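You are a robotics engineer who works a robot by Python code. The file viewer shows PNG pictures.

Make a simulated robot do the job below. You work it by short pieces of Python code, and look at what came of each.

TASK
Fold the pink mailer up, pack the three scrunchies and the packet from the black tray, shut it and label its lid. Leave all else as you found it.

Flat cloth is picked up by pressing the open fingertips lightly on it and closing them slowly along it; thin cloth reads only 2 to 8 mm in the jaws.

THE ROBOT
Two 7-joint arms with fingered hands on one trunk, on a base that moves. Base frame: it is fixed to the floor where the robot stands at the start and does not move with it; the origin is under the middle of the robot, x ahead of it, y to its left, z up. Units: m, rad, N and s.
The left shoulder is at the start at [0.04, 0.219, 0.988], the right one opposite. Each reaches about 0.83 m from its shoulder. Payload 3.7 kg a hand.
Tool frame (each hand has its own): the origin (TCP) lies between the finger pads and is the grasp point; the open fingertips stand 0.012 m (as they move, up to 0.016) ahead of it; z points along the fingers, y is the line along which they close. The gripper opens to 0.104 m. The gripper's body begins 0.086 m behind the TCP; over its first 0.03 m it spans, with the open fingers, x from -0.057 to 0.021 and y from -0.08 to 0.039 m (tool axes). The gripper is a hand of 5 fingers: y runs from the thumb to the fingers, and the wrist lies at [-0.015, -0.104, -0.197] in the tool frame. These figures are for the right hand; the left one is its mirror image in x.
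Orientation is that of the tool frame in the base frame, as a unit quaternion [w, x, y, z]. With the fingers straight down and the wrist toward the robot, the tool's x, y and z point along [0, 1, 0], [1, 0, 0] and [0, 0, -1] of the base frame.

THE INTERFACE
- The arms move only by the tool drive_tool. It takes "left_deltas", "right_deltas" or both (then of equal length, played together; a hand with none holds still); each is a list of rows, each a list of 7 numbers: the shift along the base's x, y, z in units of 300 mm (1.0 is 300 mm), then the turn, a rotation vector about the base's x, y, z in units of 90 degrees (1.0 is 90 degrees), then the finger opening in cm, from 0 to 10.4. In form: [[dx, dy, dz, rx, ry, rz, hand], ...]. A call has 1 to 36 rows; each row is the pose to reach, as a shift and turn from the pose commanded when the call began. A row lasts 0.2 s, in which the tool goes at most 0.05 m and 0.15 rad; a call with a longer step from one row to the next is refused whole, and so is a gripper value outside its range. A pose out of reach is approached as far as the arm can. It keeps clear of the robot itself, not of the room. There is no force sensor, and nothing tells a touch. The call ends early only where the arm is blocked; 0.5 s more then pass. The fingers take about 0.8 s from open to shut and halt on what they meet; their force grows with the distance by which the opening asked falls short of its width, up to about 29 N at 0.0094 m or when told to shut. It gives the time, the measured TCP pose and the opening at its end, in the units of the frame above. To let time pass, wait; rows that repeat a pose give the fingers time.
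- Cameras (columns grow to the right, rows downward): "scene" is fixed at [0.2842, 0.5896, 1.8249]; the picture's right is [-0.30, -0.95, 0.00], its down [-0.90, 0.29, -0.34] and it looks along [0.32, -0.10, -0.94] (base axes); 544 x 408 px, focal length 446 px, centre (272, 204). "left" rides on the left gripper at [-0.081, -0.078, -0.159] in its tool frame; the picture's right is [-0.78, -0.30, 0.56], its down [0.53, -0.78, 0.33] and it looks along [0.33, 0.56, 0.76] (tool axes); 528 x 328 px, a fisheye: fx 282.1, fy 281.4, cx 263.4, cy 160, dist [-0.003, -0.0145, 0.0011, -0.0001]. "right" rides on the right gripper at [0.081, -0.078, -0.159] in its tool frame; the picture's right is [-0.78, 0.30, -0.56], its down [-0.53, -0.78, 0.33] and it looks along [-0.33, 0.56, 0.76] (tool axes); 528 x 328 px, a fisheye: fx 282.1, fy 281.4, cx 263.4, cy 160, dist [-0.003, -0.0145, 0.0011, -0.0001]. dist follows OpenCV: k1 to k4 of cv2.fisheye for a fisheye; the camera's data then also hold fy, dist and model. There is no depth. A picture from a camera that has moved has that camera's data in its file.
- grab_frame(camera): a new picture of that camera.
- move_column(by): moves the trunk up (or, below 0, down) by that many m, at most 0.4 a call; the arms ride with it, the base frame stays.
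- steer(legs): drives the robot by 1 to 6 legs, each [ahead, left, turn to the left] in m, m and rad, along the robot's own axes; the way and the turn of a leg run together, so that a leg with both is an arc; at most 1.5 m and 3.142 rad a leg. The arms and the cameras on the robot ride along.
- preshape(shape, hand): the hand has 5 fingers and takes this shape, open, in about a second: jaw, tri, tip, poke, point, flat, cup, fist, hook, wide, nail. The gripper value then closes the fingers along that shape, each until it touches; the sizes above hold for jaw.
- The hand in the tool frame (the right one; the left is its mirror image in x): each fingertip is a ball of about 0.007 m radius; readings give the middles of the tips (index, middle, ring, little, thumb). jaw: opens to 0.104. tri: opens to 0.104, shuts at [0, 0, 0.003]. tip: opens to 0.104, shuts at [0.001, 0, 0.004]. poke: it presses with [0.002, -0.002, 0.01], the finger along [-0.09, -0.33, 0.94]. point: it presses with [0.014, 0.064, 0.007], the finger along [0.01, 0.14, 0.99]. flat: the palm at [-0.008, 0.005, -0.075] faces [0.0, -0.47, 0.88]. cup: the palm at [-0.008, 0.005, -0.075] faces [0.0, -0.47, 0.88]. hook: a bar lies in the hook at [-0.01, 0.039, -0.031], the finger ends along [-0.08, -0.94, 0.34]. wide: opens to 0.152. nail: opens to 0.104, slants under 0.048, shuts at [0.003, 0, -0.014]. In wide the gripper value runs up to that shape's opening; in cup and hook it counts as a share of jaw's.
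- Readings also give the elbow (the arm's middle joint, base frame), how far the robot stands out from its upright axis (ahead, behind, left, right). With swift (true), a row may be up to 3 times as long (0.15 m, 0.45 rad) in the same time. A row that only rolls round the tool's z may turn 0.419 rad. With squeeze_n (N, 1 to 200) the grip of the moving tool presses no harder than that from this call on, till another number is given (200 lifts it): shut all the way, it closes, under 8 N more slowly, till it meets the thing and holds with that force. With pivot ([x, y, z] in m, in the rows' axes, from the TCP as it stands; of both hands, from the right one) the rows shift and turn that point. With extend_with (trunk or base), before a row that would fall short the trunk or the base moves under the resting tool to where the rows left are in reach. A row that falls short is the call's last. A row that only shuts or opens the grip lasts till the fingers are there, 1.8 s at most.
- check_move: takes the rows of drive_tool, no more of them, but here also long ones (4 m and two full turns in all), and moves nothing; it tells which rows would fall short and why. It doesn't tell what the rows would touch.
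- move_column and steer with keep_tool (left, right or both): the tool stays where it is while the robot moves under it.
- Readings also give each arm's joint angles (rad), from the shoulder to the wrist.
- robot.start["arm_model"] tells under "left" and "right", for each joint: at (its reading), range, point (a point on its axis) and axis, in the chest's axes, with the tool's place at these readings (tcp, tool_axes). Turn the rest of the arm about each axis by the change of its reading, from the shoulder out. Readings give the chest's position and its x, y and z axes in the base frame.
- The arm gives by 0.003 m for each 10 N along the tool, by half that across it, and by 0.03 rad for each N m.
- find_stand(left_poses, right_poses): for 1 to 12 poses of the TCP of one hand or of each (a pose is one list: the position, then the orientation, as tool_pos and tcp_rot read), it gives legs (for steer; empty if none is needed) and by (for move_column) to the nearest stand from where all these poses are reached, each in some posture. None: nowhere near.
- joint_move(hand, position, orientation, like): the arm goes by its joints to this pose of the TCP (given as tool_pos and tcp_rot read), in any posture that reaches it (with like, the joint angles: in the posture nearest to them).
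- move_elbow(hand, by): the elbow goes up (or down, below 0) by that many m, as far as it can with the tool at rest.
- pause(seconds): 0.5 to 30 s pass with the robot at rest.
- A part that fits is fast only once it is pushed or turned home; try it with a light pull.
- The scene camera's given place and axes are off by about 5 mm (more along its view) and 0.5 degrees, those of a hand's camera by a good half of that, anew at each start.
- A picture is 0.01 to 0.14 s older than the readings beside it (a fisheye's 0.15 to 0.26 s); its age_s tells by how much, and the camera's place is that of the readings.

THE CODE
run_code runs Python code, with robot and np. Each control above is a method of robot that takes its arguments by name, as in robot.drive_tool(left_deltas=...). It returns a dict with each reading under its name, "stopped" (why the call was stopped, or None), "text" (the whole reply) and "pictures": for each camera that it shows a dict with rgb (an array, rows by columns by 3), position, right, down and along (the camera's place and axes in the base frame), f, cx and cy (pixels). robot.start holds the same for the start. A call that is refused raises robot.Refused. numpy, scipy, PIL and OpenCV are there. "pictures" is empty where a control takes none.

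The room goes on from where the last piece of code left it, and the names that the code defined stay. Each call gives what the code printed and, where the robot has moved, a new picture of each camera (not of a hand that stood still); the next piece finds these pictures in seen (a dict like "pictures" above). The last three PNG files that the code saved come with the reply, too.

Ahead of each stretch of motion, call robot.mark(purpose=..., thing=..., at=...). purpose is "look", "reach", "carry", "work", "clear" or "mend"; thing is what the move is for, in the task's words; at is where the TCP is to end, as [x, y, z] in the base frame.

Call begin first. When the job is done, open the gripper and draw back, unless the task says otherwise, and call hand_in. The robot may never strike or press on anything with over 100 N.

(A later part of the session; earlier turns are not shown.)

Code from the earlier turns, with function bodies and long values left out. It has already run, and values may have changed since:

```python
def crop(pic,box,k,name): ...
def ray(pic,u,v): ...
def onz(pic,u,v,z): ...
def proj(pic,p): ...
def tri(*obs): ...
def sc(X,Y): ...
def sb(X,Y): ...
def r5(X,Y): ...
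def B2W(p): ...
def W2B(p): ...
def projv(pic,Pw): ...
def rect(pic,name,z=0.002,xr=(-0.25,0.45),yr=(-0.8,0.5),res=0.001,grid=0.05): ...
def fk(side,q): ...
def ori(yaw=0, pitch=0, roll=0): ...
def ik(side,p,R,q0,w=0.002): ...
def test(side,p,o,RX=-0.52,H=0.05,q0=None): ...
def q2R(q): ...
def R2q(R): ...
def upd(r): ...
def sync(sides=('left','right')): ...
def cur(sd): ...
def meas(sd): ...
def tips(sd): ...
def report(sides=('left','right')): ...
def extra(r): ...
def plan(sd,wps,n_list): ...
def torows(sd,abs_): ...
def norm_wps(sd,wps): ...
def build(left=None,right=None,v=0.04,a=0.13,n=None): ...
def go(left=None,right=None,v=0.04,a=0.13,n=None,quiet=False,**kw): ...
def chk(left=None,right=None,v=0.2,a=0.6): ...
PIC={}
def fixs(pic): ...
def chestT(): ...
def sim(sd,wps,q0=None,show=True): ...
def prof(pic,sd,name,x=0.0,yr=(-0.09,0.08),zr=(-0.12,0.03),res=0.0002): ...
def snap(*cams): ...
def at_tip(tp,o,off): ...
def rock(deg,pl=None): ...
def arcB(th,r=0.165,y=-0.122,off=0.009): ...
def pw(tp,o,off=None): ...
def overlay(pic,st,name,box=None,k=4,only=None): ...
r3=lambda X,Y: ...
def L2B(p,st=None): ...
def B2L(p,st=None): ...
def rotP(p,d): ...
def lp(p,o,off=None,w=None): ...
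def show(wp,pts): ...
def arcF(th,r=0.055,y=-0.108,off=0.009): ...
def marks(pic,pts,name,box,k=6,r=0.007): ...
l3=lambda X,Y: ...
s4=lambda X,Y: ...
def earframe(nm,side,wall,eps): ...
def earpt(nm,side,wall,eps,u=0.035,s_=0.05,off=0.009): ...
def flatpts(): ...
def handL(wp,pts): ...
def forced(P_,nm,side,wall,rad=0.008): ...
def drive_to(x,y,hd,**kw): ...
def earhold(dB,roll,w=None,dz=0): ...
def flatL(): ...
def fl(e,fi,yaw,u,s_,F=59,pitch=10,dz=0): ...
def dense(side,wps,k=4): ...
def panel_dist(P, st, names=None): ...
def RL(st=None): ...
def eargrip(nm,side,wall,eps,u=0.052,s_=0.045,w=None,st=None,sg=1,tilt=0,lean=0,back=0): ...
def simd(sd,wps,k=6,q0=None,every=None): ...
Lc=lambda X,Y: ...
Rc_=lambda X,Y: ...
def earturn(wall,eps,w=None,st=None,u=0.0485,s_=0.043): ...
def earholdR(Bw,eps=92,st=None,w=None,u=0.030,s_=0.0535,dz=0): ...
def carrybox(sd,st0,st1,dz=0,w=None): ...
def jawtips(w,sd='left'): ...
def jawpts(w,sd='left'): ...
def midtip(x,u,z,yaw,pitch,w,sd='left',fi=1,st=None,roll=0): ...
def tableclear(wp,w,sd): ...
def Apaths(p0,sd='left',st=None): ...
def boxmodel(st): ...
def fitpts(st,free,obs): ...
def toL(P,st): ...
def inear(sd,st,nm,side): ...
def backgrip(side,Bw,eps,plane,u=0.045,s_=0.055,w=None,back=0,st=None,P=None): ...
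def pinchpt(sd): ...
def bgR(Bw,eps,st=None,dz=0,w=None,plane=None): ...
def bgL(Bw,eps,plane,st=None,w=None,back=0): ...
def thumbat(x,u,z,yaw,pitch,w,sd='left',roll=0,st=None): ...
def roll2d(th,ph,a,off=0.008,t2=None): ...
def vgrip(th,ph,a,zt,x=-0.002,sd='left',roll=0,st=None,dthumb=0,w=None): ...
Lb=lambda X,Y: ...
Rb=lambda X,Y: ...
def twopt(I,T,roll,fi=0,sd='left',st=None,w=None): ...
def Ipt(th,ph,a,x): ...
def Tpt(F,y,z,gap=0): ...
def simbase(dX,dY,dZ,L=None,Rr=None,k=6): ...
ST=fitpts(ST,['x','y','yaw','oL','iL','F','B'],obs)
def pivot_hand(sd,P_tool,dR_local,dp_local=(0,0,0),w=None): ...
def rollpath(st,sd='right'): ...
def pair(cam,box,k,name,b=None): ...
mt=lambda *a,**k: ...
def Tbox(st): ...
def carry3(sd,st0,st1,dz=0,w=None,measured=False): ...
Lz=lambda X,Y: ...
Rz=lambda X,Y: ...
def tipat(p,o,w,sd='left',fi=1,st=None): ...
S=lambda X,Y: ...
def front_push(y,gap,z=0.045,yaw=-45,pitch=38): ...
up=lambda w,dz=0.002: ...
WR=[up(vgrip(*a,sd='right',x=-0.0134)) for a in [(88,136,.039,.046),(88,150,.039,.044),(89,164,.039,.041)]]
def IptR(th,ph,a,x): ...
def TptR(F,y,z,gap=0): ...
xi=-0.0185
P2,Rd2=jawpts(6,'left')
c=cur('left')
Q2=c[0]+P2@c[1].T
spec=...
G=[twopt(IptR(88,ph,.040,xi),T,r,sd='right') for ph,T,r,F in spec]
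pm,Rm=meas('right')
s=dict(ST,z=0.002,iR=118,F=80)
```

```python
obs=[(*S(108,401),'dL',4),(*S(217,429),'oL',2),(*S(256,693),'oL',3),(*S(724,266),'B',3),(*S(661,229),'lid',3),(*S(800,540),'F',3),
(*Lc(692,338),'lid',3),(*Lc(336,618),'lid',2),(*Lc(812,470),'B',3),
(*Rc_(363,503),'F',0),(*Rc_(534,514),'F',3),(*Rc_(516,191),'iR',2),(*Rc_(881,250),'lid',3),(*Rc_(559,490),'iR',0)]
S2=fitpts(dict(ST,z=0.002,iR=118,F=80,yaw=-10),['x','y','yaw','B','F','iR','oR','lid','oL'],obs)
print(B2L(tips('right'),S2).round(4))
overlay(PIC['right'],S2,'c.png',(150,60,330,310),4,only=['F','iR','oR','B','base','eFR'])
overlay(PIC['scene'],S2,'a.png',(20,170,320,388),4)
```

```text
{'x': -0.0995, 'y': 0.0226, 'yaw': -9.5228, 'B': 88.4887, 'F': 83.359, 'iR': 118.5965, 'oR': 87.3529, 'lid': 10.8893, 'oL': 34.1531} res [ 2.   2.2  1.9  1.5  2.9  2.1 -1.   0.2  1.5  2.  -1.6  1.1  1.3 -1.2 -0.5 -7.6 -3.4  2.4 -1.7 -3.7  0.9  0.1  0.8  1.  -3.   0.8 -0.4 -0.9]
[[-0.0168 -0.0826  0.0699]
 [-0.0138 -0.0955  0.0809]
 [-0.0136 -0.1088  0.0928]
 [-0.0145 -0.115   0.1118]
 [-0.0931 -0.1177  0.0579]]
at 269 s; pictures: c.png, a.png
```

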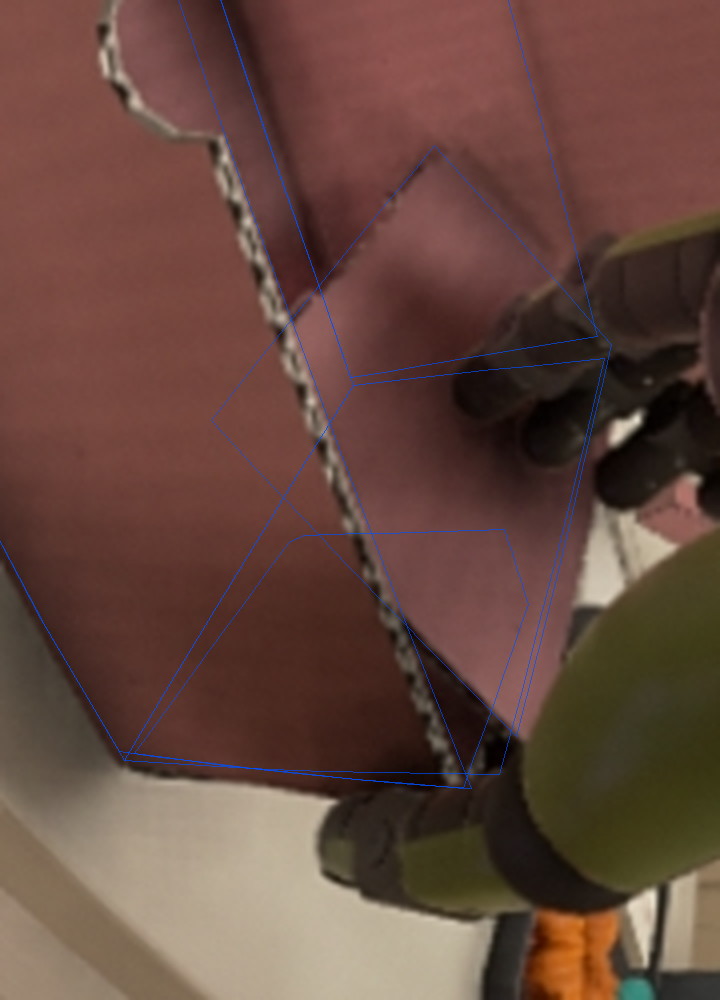

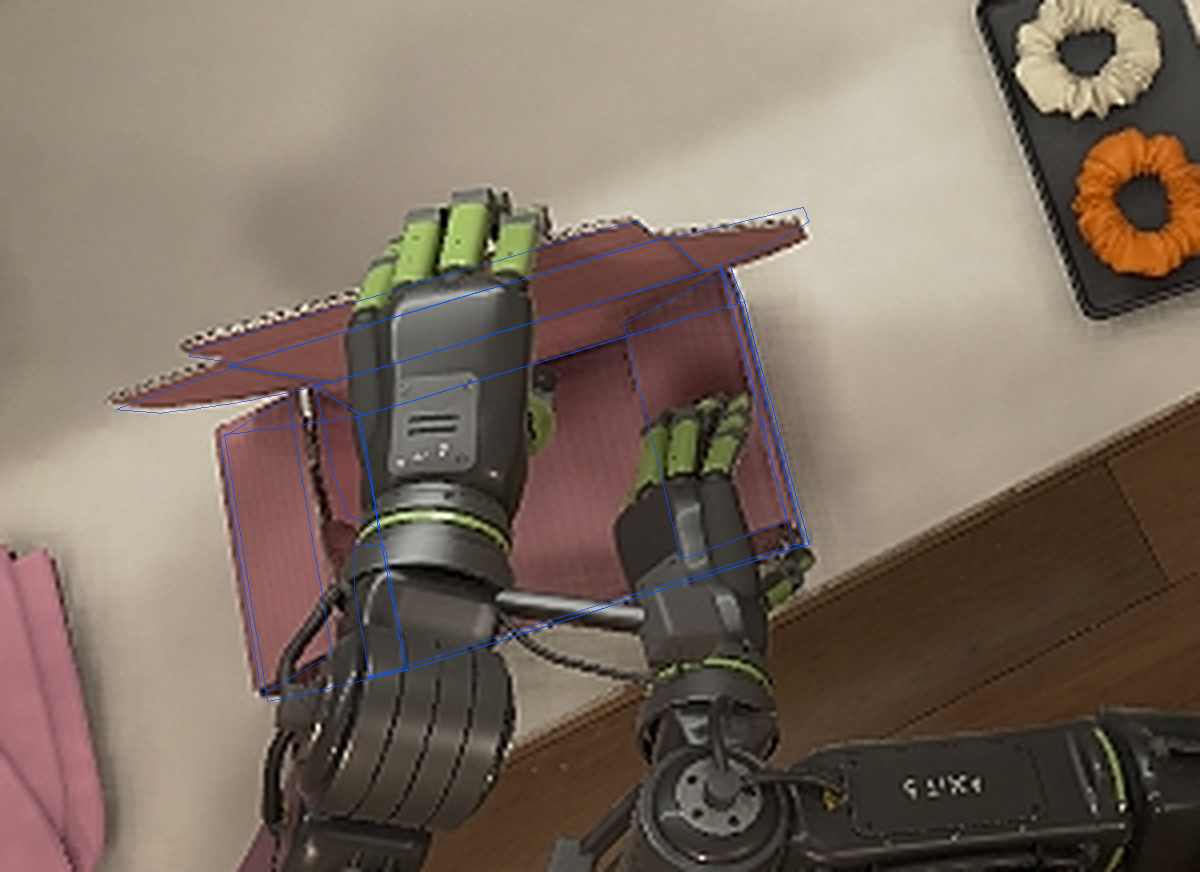

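```python
ST.update(S2,z=0,F=81.5);xi=-0.0168
spec=[(120,[-0.0865,-0.1135,0.057],-34),(133,[-0.0855,-0.1135,0.055],-39)]
G=[twopt(IptR(88,ph,.037,xi),T,r,sd='right') for ph,T,r in spec]
simd('right',G)
before={k:dict(v) for k,v in PIC.items()}
robot.mark(purpose='mend',thing='front wall and right inner wall of the pink mailer',at=list(map(float,B2W(G[-1][0]))))
go(right=G,v=0.02,a=0.13,n=[2,1])
snap('scene','left','right')
print(B2L(tips('right')).round(4),np.round(IptR(88,133,.037,xi),4))
s=dict(ST,z=0.002,iR=133,F=88)
overlay(PIC['scene'],s,'a.png',(20,170,320,388),4)
overlay(PIC['right'],s,'c.png',(150,60,330,310),4,only=['F','iR','oR','B','base'])
```

```text
yaw,pitch,w [12.  16.9  6.3]
yaw,pitch,w [12.2 12.4  6. ]
right [-0.167 -0.066  0.068] [ 0.73  0.21 -1.04  1.79 -0.31 -1.72  0.53] e 0.0 elb [-0.44 -0.25  0.12] wr [-0.33  0.    0.21]
right [-0.166 -0.067  0.063] [ 0.77  0.16 -1.06  1.7  -0.31 -1.79  0.49] e 0.0 elb [-0.43 -0.23  0.12] wr [-0.32  0.02  0.2 ]
>> right joints allow a turn about the tool's z of: [1.047, -1.571]
t 270.6 stopped None
right p [-0.1651 -0.065   0.0662] err [0.0013 0.0018 0.0029] rot err [-0.1 -0.5  0.2] w 0.0577 q [ 0.77  0.15 -1.06  1.71 -0.32 -1.79  0.48] elbow [-0.44 -0.23  0.12]
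[[-0.0169 -0.0822  0.0659]
 [-0.0096 -0.0941  0.0783]
 [-0.0152 -0.1065  0.09  ]
 [-0.0161 -0.1105  0.1079]
 [-0.0806 -0.1121  0.0594]] [-0.0168 -0.0841  0.063 ]
at 271 s; pictures: scene, right, a.png, c.png
```

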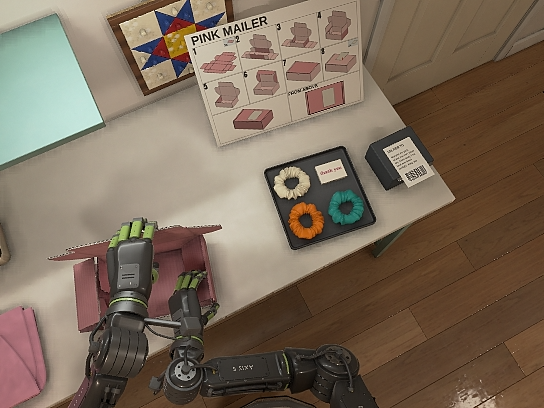

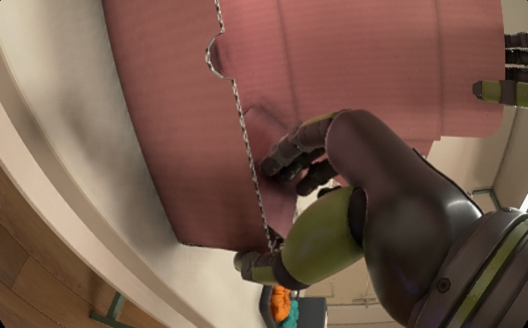

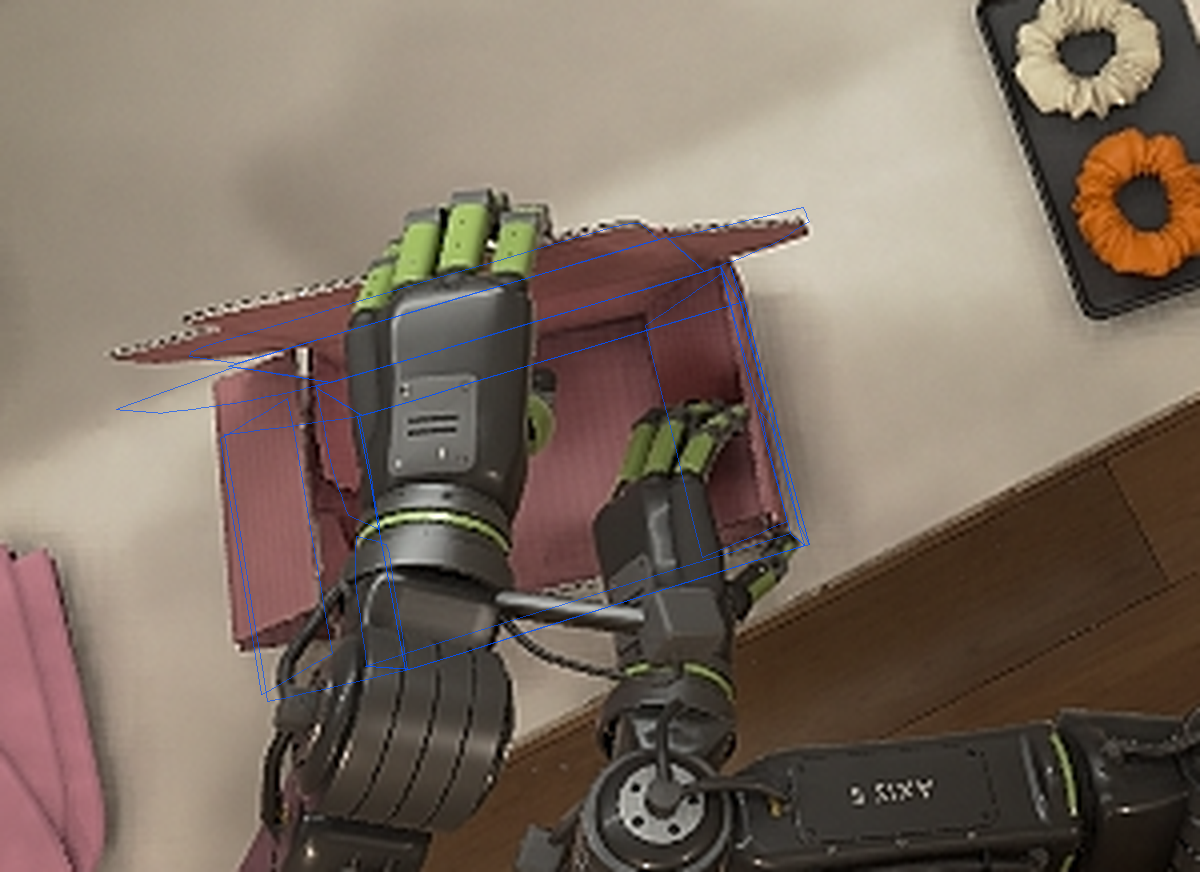

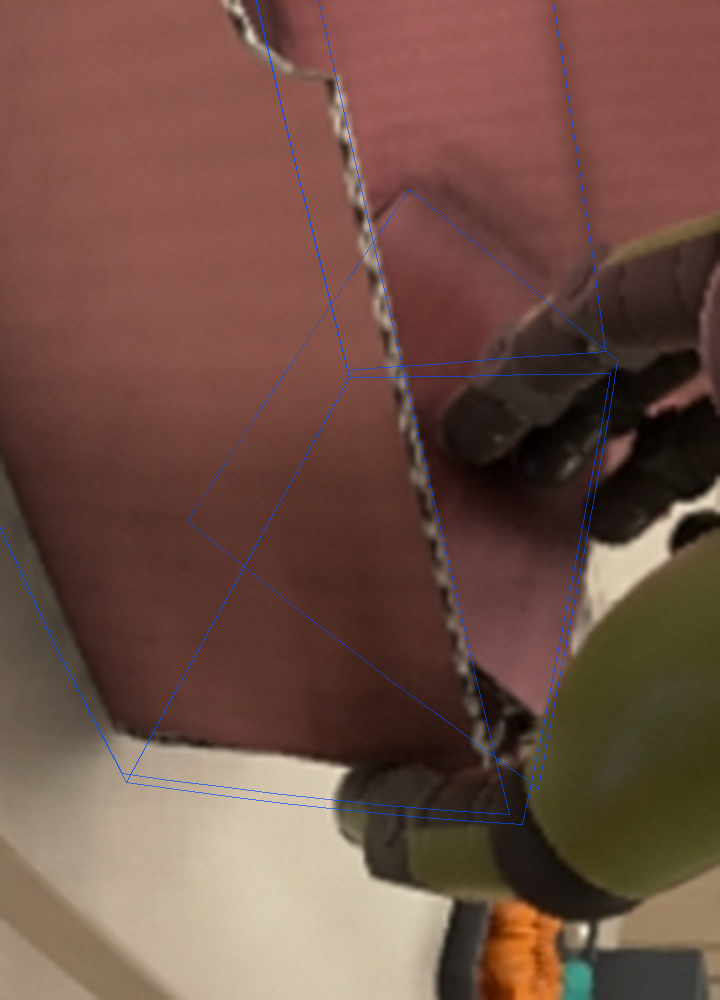

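```python
crop(PIC['right'],(0,0,528,328),2,'c.png')
crop(PIC['left'],(0,0,528,328),2,'b.png')
crop(PIC['scene'],(175,255,235,335),12,'a.png')
```

```text
at 271 s; pictures: c.png, b.png, a.png
```

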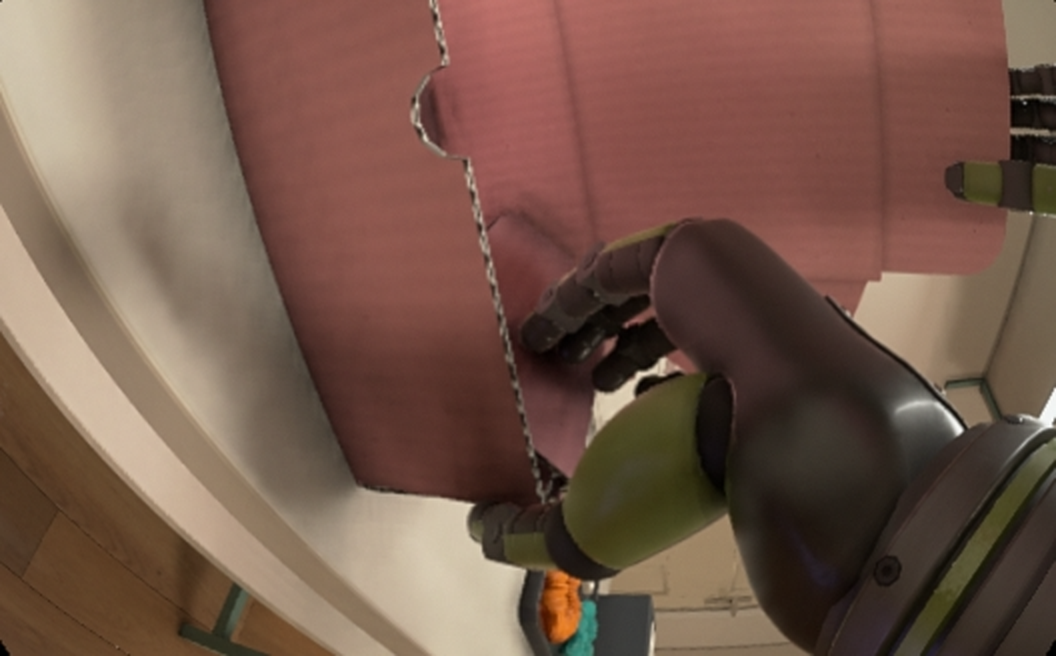

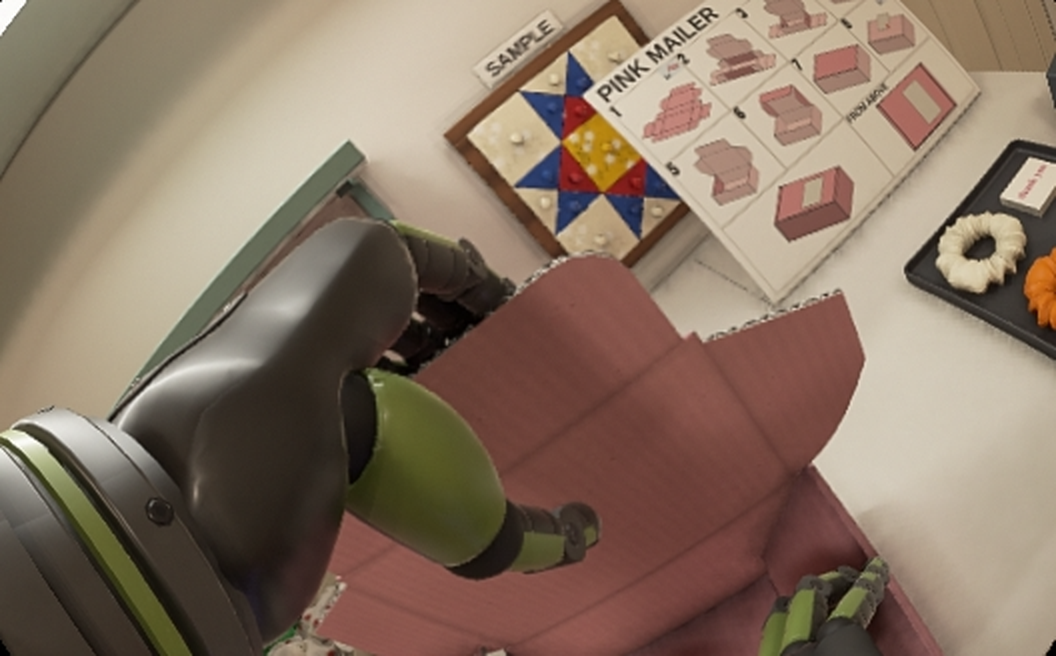

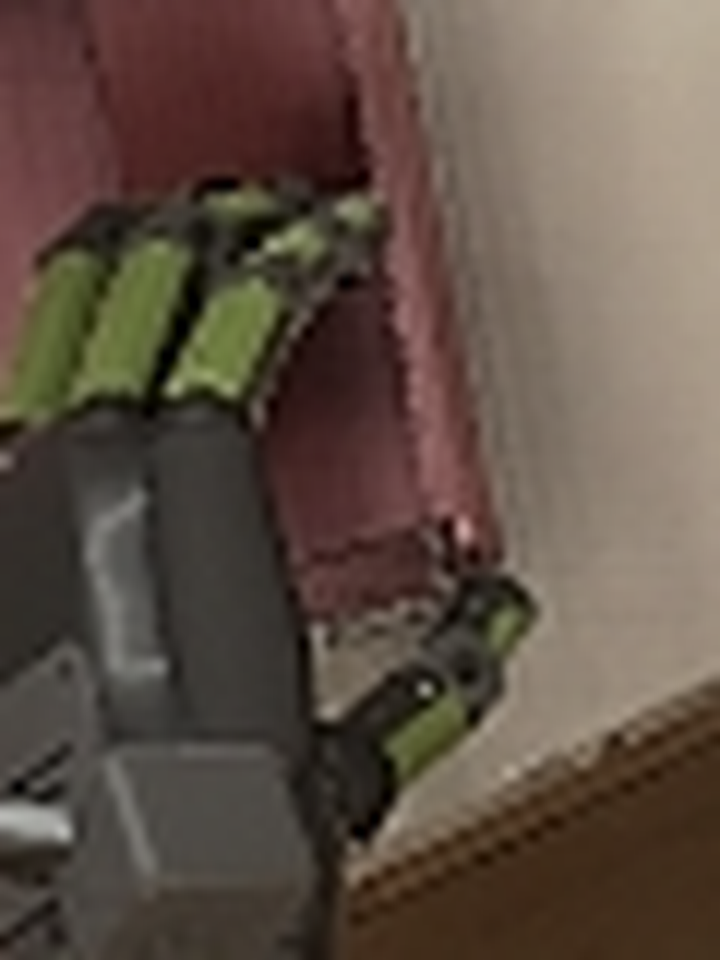

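```python
Sz=lambda X,Y:(PIC['scene'],175+X/12,255+Y/12)
obs=[(*S(110,355),'dL',4),(*S(215,382),'oL',2),(*S(236,647),'oL',3),(*S(725,258),'B',3),(*S(646,316),'iR',2),(*Sz(462,590),'F',3),(*Sz(462,520),'oR',3),(*Sz(420,525),'iR',0),
(*Lc(695,335),'lid',3),(*Lc(338,577),'lid',2),(*Lc(808,463),'B',3),(*Lc(764,556),'iR',2),
(*Rc_(359,486),'F',0),(*Rc_(544,502),'F',3),(*Rc_(509,214),'iR',2),(*Rc_(881,280),'lid',3)]
S2=fitpts(dict(ST,z=0.002,iR=133,F=85,yaw=-14),['x','y','yaw','B','F','iR','oR','lid','oL'],obs)
print(B2L(tips('right'),S2).round(4))
overlay(PIC['right'],S2,'c.png',(80,0,330,310),3,only=['F','iR','oR','B','base'])
overlay(PIC['scene'],S2,'a.png',(20,170,320,388),4)
```

```text
{'x': -0.083, 'y': 0.0235, 'yaw': -14.4836, 'B': 88.9992, 'F': 83.7869, 'iR': 134.5536, 'oR': 87.9926, 'lid': 12.1508, 'oL': 30.0053} res [ 0.7  0.7  1.5  0.5  0.8  0.9 -0.6 -0.1  0.2 -1.9 -1.   0.4  0.7  2.   1.1  0.4 -0.2 -0.1  1.7 -1.1 -1.9  2.  -0.9 -0.1 -0.7 -5.3  2.2  0.6 -1.1
 -0.1 -0.4  3.6]
[[-0.0255 -0.0883  0.0659]
 [-0.0171 -0.0996  0.0783]
 [-0.0217 -0.1124  0.09  ]
 [-0.0222 -0.1165  0.1079]
 [-0.0864 -0.1237  0.0594]]
at 271 s; pictures: c.png, a.png
```

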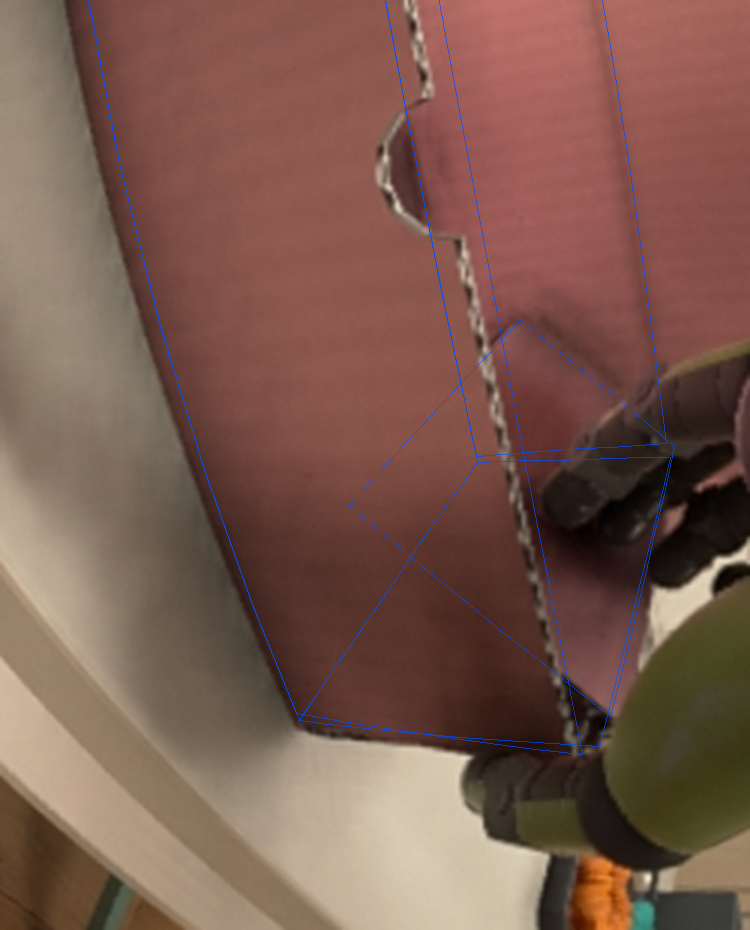

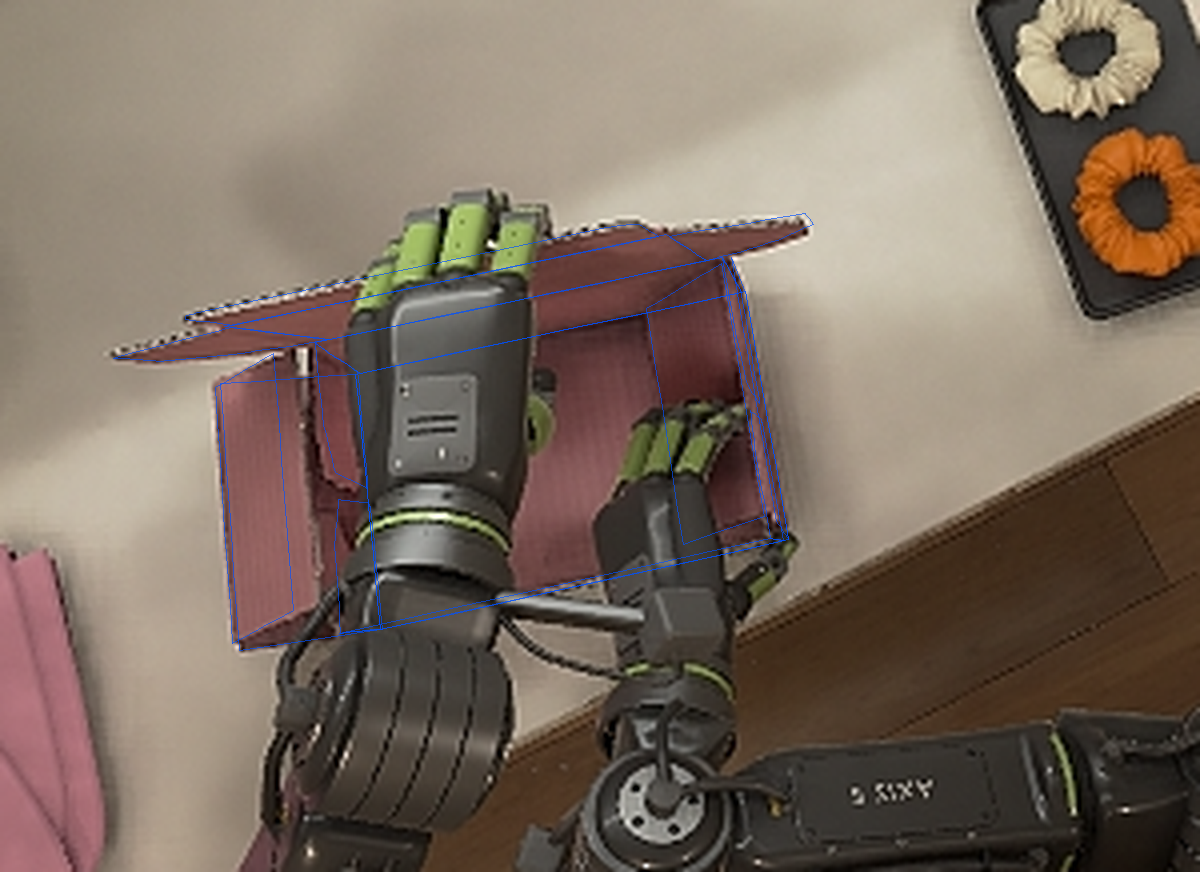

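```python
ST.update(S2,z=0,F=81.4);xi=-0.0255
spec=[(126,[-0.087,-0.137,0.060],-34),(121,[-0.066,-0.144,0.058],-24),(121,[-0.042,-0.141,0.055],-13),(123,[-0.021,-0.131,0.052],-2)]
G=[twopt(IptR(88,ph,.034,xi),T,r,sd='right') for ph,T,r in spec]
print(np.round(IptR(88,134,.034,xi),4))
simd('right',G)
robot.mark(purpose='mend',thing='right side wall of the pink mailer',at=list(map(float,B2W(G[-1][0]))))
go(right=G,v=0.02,a=0.13,n=[2,3,3,3])
snap('scene','left','right')
print(B2L(tips('right')).round(4))
s=dict(ST,z=0.002,iR=123)
overlay(PIC['scene'],s,'a.png',(20,170,320,388),4)
crop(PIC['left'],(0,0,528,328),2,'b.png')
crop(PIC['right'],(0,0,528,328),2,'c.png')
```

```text
yaw,pitch,w [30.7 11.5  6.6]
yaw,pitch,w [45.7 15.3  5.9]
yaw,pitch,w [64.  19.1  4.7]
yaw,pitch,w [87.3 23.7  3.5]
[-0.0255 -0.0866  0.0644]
right [-0.165 -0.071  0.069] [ 0.73  0.3  -1.    1.87 -0.13 -1.61  0.39] e 0.0 elb [-0.45 -0.28  0.12] wr [-0.32 -0.03  0.22]
right [-0.155 -0.077  0.069] [ 0.69  0.5  -0.88  1.95  0.21 -1.22  0.27] e 0.0 elb [-0.47 -0.34  0.13] wr [-0.31 -0.11  0.22]
right [-0.142 -0.079  0.067] [ 0.75  0.67 -0.85  1.78  0.88 -0.81 -0.15] e 0.0 elb [-0.47 -0.39  0.16] wr [-0.26 -0.19  0.22]
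right [-0.13  -0.076  0.065] [ 0.85  0.55 -0.74  1.31  1.71 -1.03 -1.03] e 0.0 elb [-0.44 -0.36  0.17] wr [-0.17 -0.25  0.2 ]
>> right joints allow a turn about the tool's z of: [2.793, -1.571]
t 274.4 stopped None
right p [-0.1298 -0.0771  0.0629] err [ 0.     -0.0007 -0.0017] rot err [ 0.2  0.  -0.1] w 0.0358 q [ 0.88  0.58 -0.82  1.31  1.77 -0.98 -1.04] elbow [-0.44 -0.36  0.18]
[[-0.0246 -0.0834  0.0702]
 [-0.0084 -0.0848  0.0702]
 [ 0.008  -0.0882  0.0736]
 [ 0.0217 -0.0956  0.0844]
 [-0.0202 -0.1293  0.0508]]
at 274 s; pictures: scene, right, a.png, b.png, c.png
```

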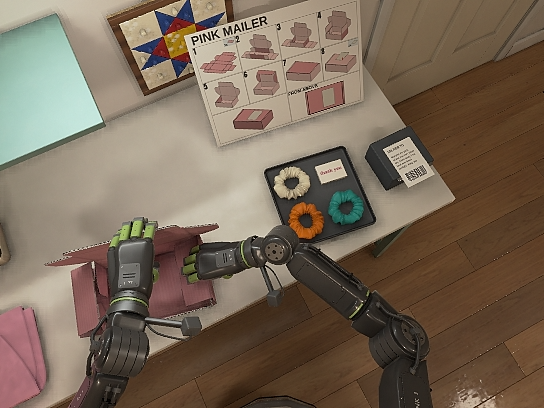

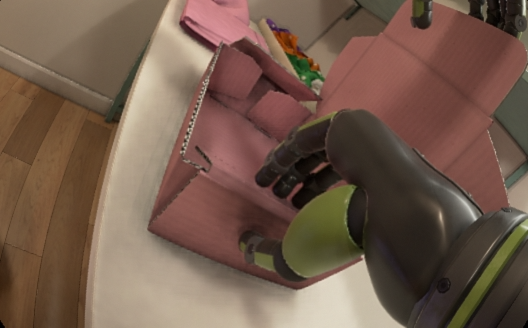

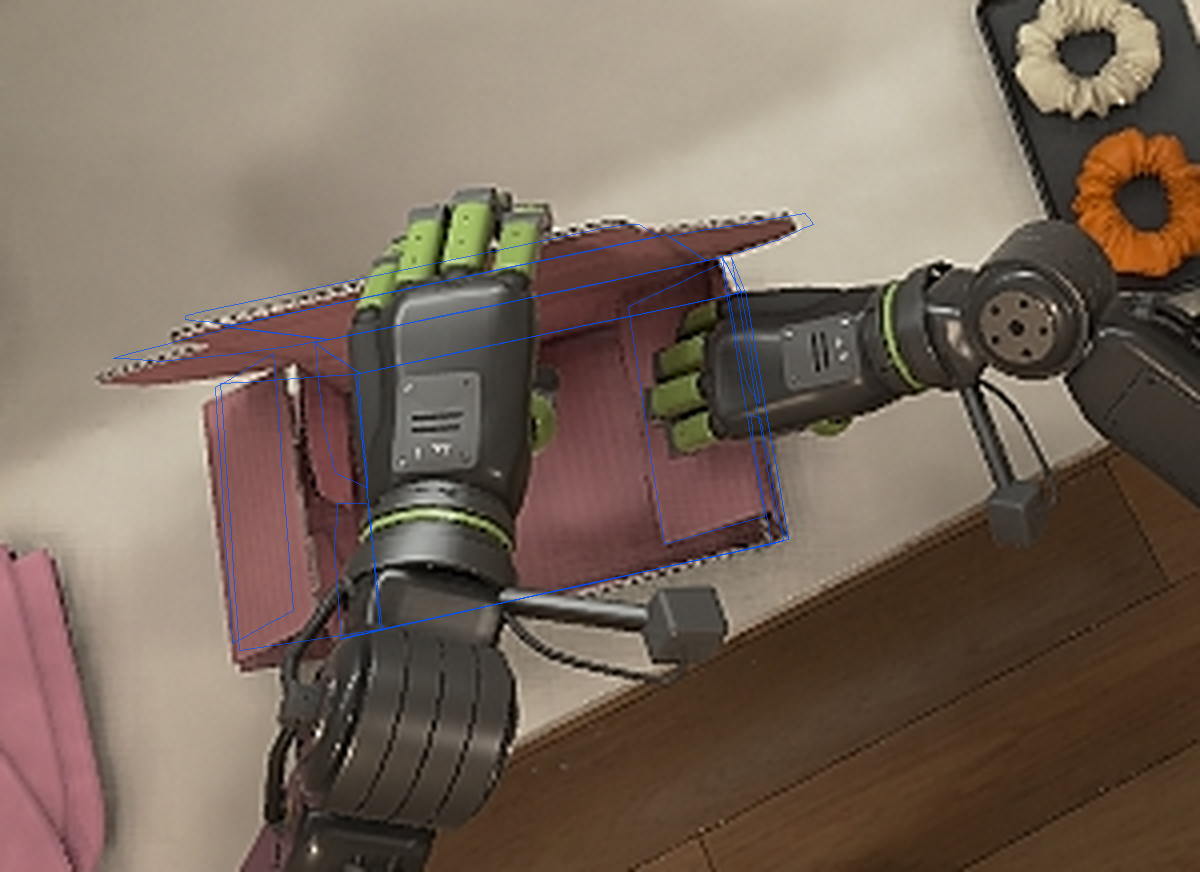

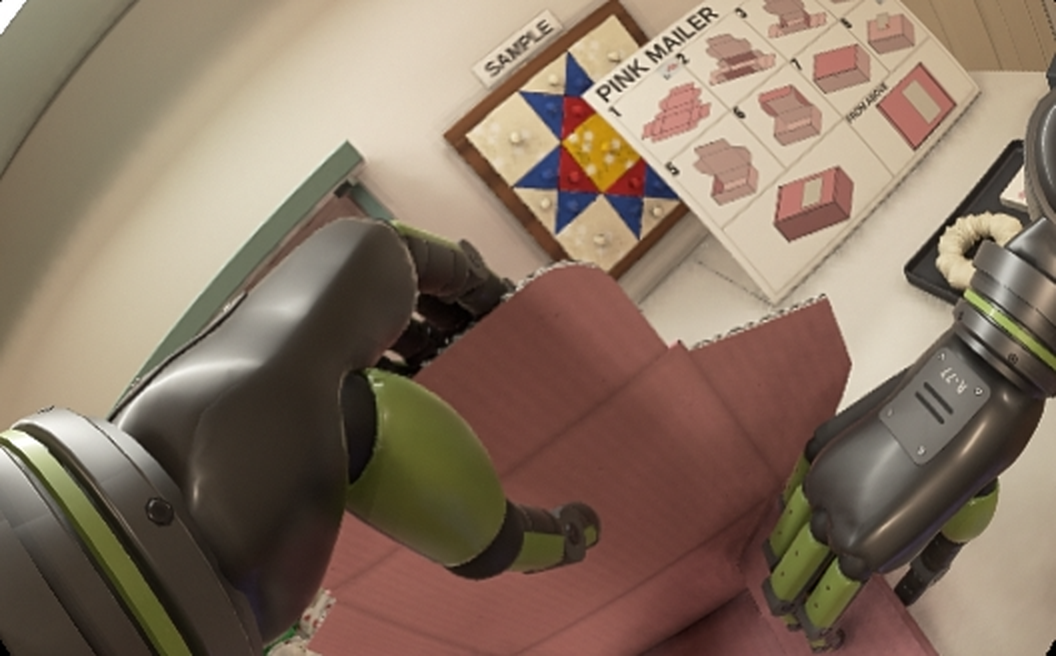

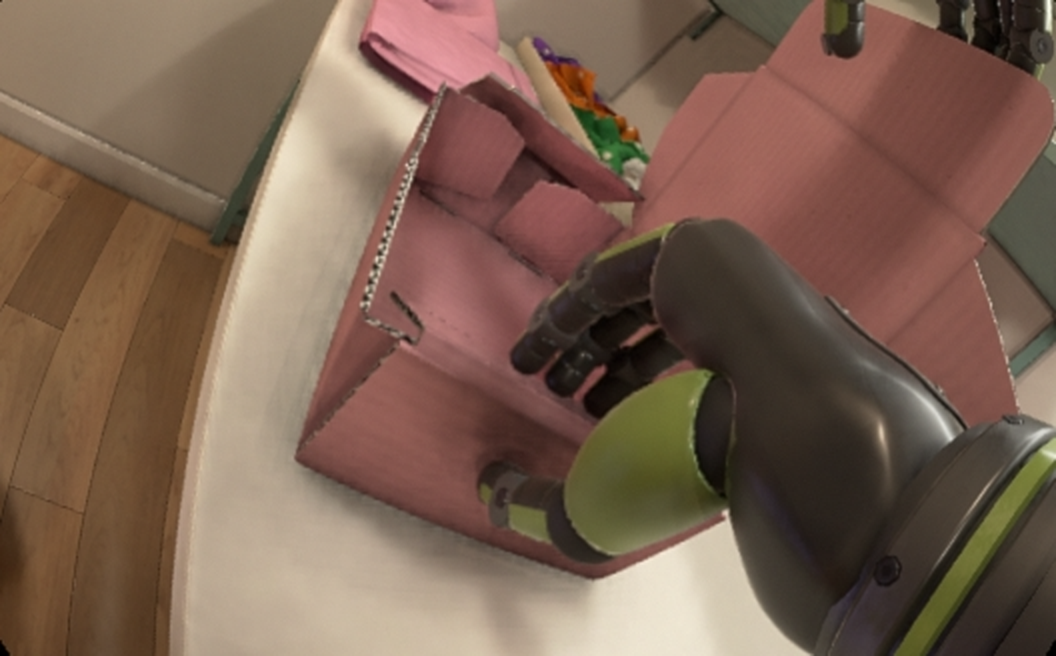

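```python
obs=[(*S(96,380),'dL',4),(*S(203,404),'oL',2),(*S(235,668),'oL',3),(*S(718,257),'B',3),(*S(618,310),'iR',2),(*S(664,546),'iR',3),(*S(777,541),'F',3),
(*Lc(678,342),'lid',3),(*Lc(328,592),'lid',2),(*Lc(742,566),'iR',2),
(*Rc_(295,458),'oR',0),(*Rc_(363,315),'F',3),(*Rc_(400,339),'oR',3),(*Rc_(392,292),'iR',3),(*Rc_(595,579),'oR',1),(*Rc_(444,86),'F',2),(*Rc_(413,184),'base',3),(*Rc_(765,66),'lid',2),(*Rc_(987,241),'lid',3)]
S2=fitpts(dict(ST,z=0.002,iR=123,yaw=-12),['x','y','z','yaw','B','F','iR','oR','lid','oL'],obs)
print(B2L(tips('right'),S2).round(4),B2L(tips('left'),S2).round(4))
overlay(PIC['right'],S2,'c.png',(130,30,380,310),4,only=['F','iR','oR','B','base'])
```

```text
{'x': -0.0871, 'y': 0.0269, 'z': 0.0032, 'yaw': -11.9867, 'B': 91.0151, 'F': 80.0623, 'iR': 124.333, 'oR': 88.8372, 'lid': 8.574, 'oL': 30.1973} res [ 1.8  0.6  2.3  0.7  1.8  1.3 -1.2  1.5  0.8  0.7  0.8  0.7 -0.7  1.2  1.3 -0.6  1.3 -1.  -1.5 -0.4  0.9 -0.3  0.2 -1.8  1.9  0.2  0.1  0.3 -0.3
  0.4  2.1  0.  -6.8 -3.8 -0.2  1.7 -2.   0.1]
[[-0.0235 -0.0847  0.0702]
 [-0.0074 -0.0868  0.0702]
 [ 0.0089 -0.091   0.0736]
 [ 0.0222 -0.0989  0.0844]
 [-0.021  -0.1308  0.0508]] [[ 0.0533 -0.0641  0.2727]
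 [ 0.0559 -0.0462  0.2724]
 [ 0.0583 -0.0304  0.2762]
 [ 0.0562 -0.0156  0.2878]
 [-0.0109 -0.0461  0.2357]]
at 274 s; pictures: c.png
```

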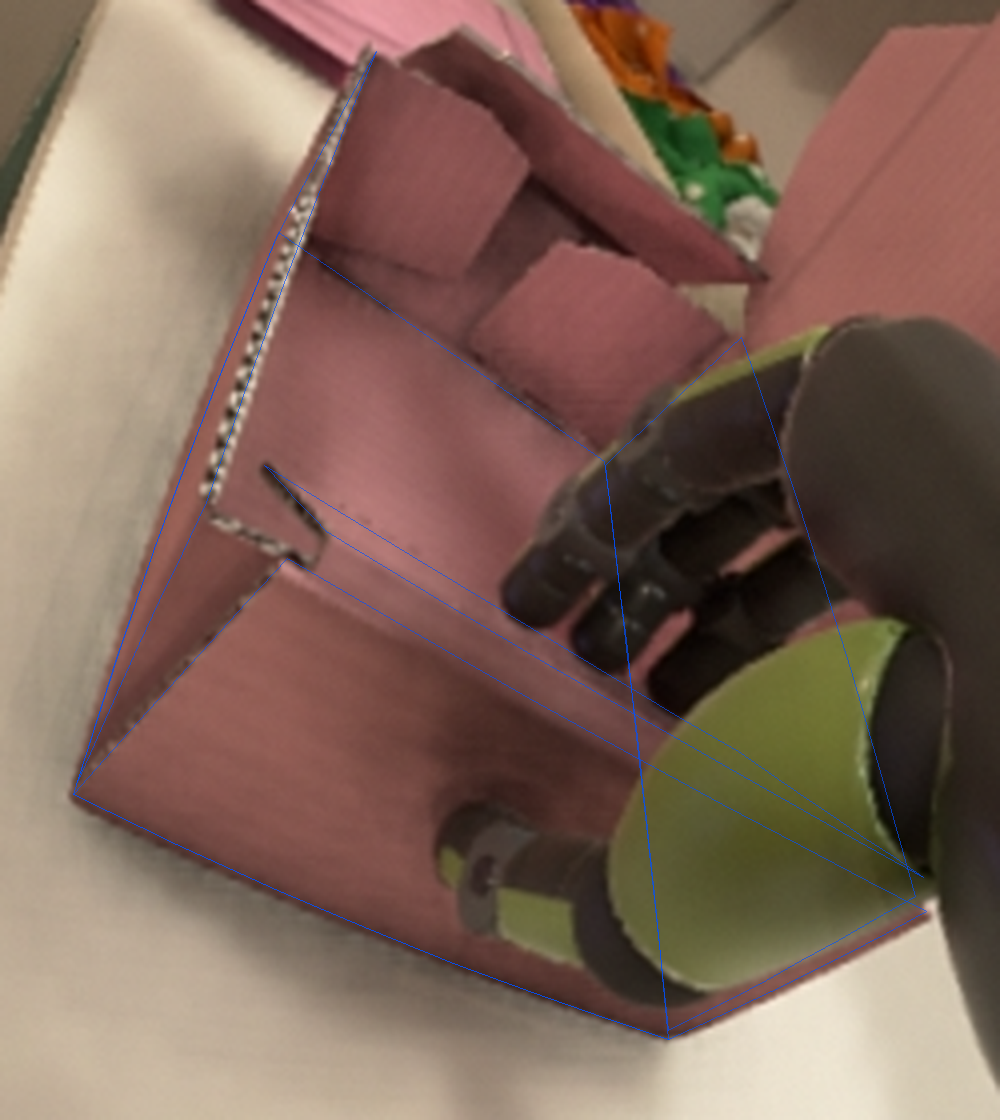

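```python
ST.update(S2,z=0)
before={k:dict(v) for k,v in PIC.items()}
w=(L2B([-0.020,-0.106,0.0535]),RL()@ori(88,12,0),0)
robot.mark(purpose='work',thing='right side wall of the pink mailer',at=list(map(float,B2W(w[0]))))
go(right=[(w[0]+[0,0,0.005],w[1],2.8),w,None],v=0.01,a=0.08,n=[3,1,1],squeeze_n=200)
snap('scene','left','right')
print(B2L(tips('right')).round(4),RL().T@(meas('right')[0]-cur('right')[0]))
pair('right',(140,110,260,240),5,'a.png')
overlay(PIC['scene'],dict(ST,z=0.003,iR=140),'b.png',(20,170,320,388),4)
```

```text
>> right joints allow a turn about the tool's z of: [2.443, -0.873]
t 275.6 stopped None
right p [-0.1286 -0.0712  0.0598] err [0.0001 0.0015 0.0063] rot err [ 0.4 -0.3  0. ] w 0.0355 q [ 1.02  0.51 -0.93  1.22  1.66 -1.12 -0.93] elbow [-0.41 -0.34  0.2 ]
[[-0.0256 -0.0802  0.0621]
 [-0.0085 -0.0786  0.0617]
 [ 0.0076 -0.0831  0.0659]
 [ 0.0223 -0.0867  0.0766]
 [-0.0212 -0.1262  0.0532]] [-0.0002  0.0015  0.0063]
at 276 s; pictures: scene, right, a.png, b.png
```

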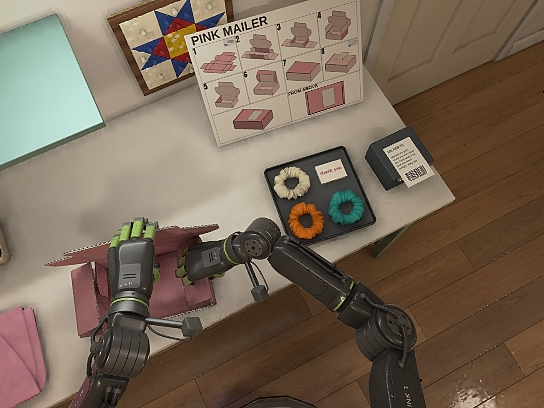

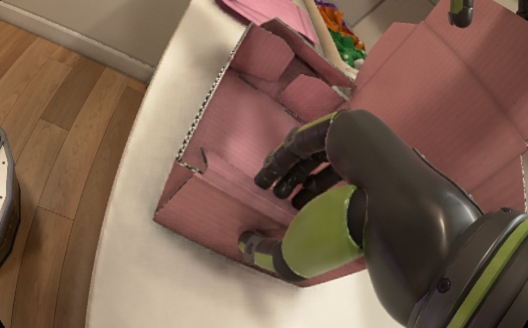

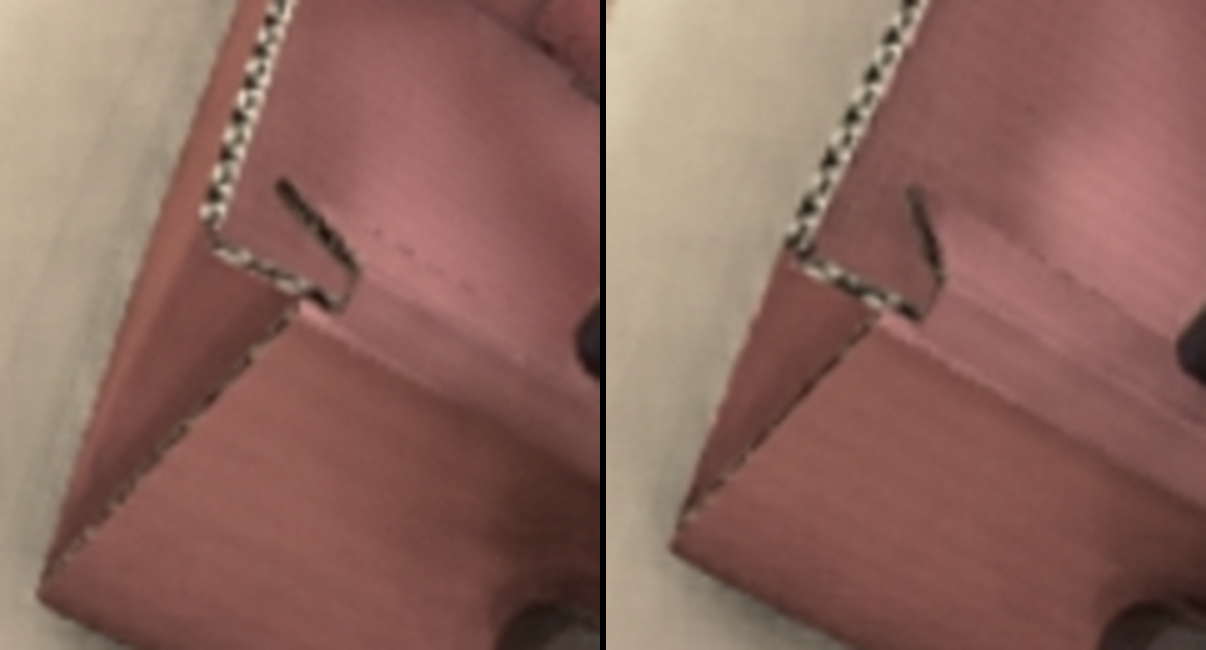

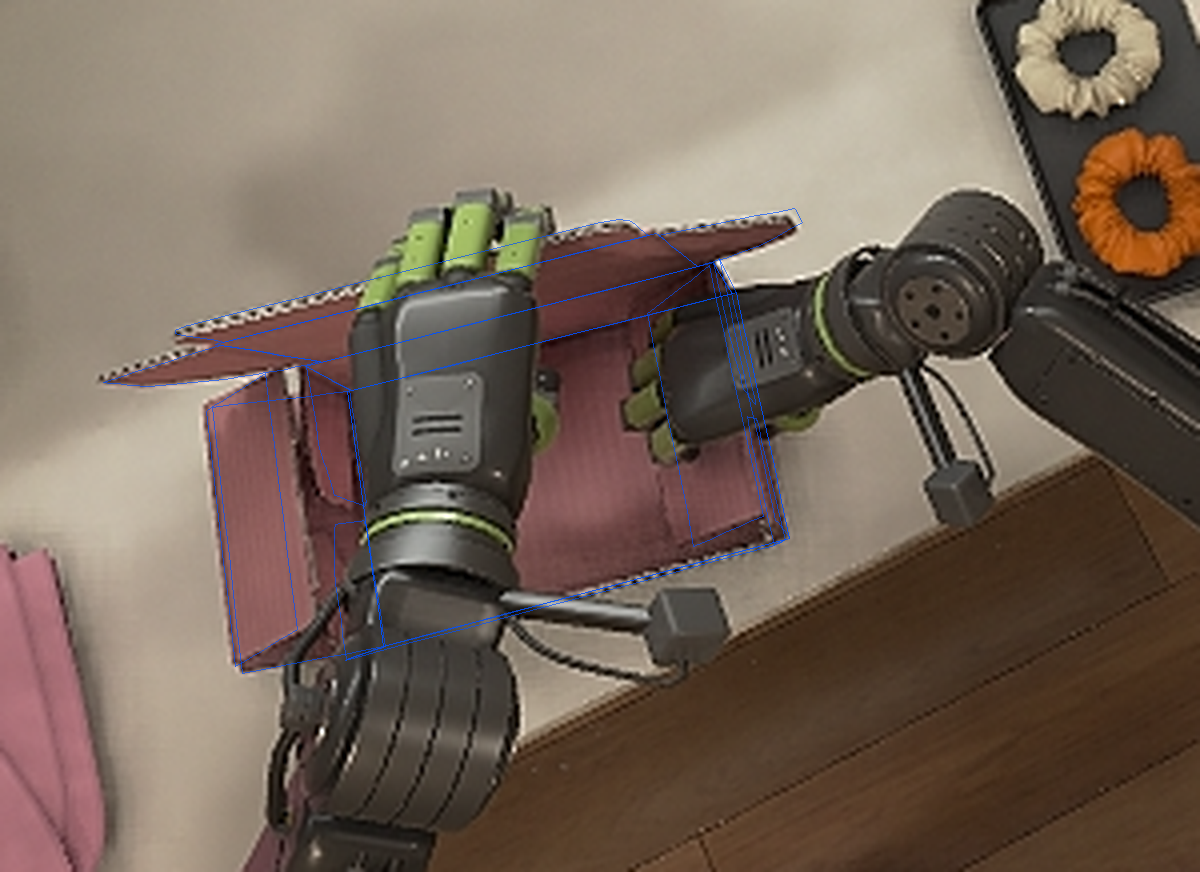

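```python
before={k:dict(v) for k,v in PIC.items()}
pr,Rr_,_=cur('right');pl,Rl,_=cur('left')
robot.mark(purpose='work',thing='right side wall of the pink mailer',at=list(map(float,B2W(pr))))
go(right=[(pr+RL()@[0,0.003,0],Rr_,0)],n=[2])
print(RL().T@(meas('right')[0]-cur('right')[0]))
WL=[(pl+RL()@[0.03,0,0.002],Rl,6),(pl+RL()@[0.05,0,0.012],Rl,6)]
robot.mark(purpose='clear',thing='lid of the pink mailer',at=list(map(float,B2W(WL[-1][0]))))
go(left=WL,v=0.01)
snap('scene','left','right')
overlay(PIC['scene'],dict(ST,z=0.003,iR=130,lid=2),'b.png',(20,170,320,388),4)
overlay(PIC['right'],dict(ST,z=0.003,iR=130,lid=2),'c.png',None,2)
overlay(PIC['left'],dict(ST,z=0.003,iR=130,lid=2),'a.png',None,2)
```

```text
>> right joints allow a turn about the tool's z of: [2.443, -0.873]
t 276.3 stopped None
right p [-0.1286 -0.0716  0.0587] err [-0.0005 -0.0019  0.0052] rot err [ 0.3 -0.1  0. ] w 0.0355 q [ 1.03  0.52 -0.96  1.21  1.68 -1.11 -0.93] elbow [-0.41 -0.34  0.21]
[-0.0001 -0.0019  0.0052]
>> left joints allow a turn about the tool's z of: [1.396, -1.571]
t 278.7 stopped None
left p [-0.0311 -0.0385  0.2682] err [-0.0016  0.0005 -0.0006] rot err [ 0.3 -0.3  0. ] w 0.0594 q [ 1.2   0.08 -0.81  1.37  0.37 -1.11  0.54] elbow [-0.36  0.25  0.24]
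at 279 s; pictures: scene, left, b.png, c.png, a.png
```

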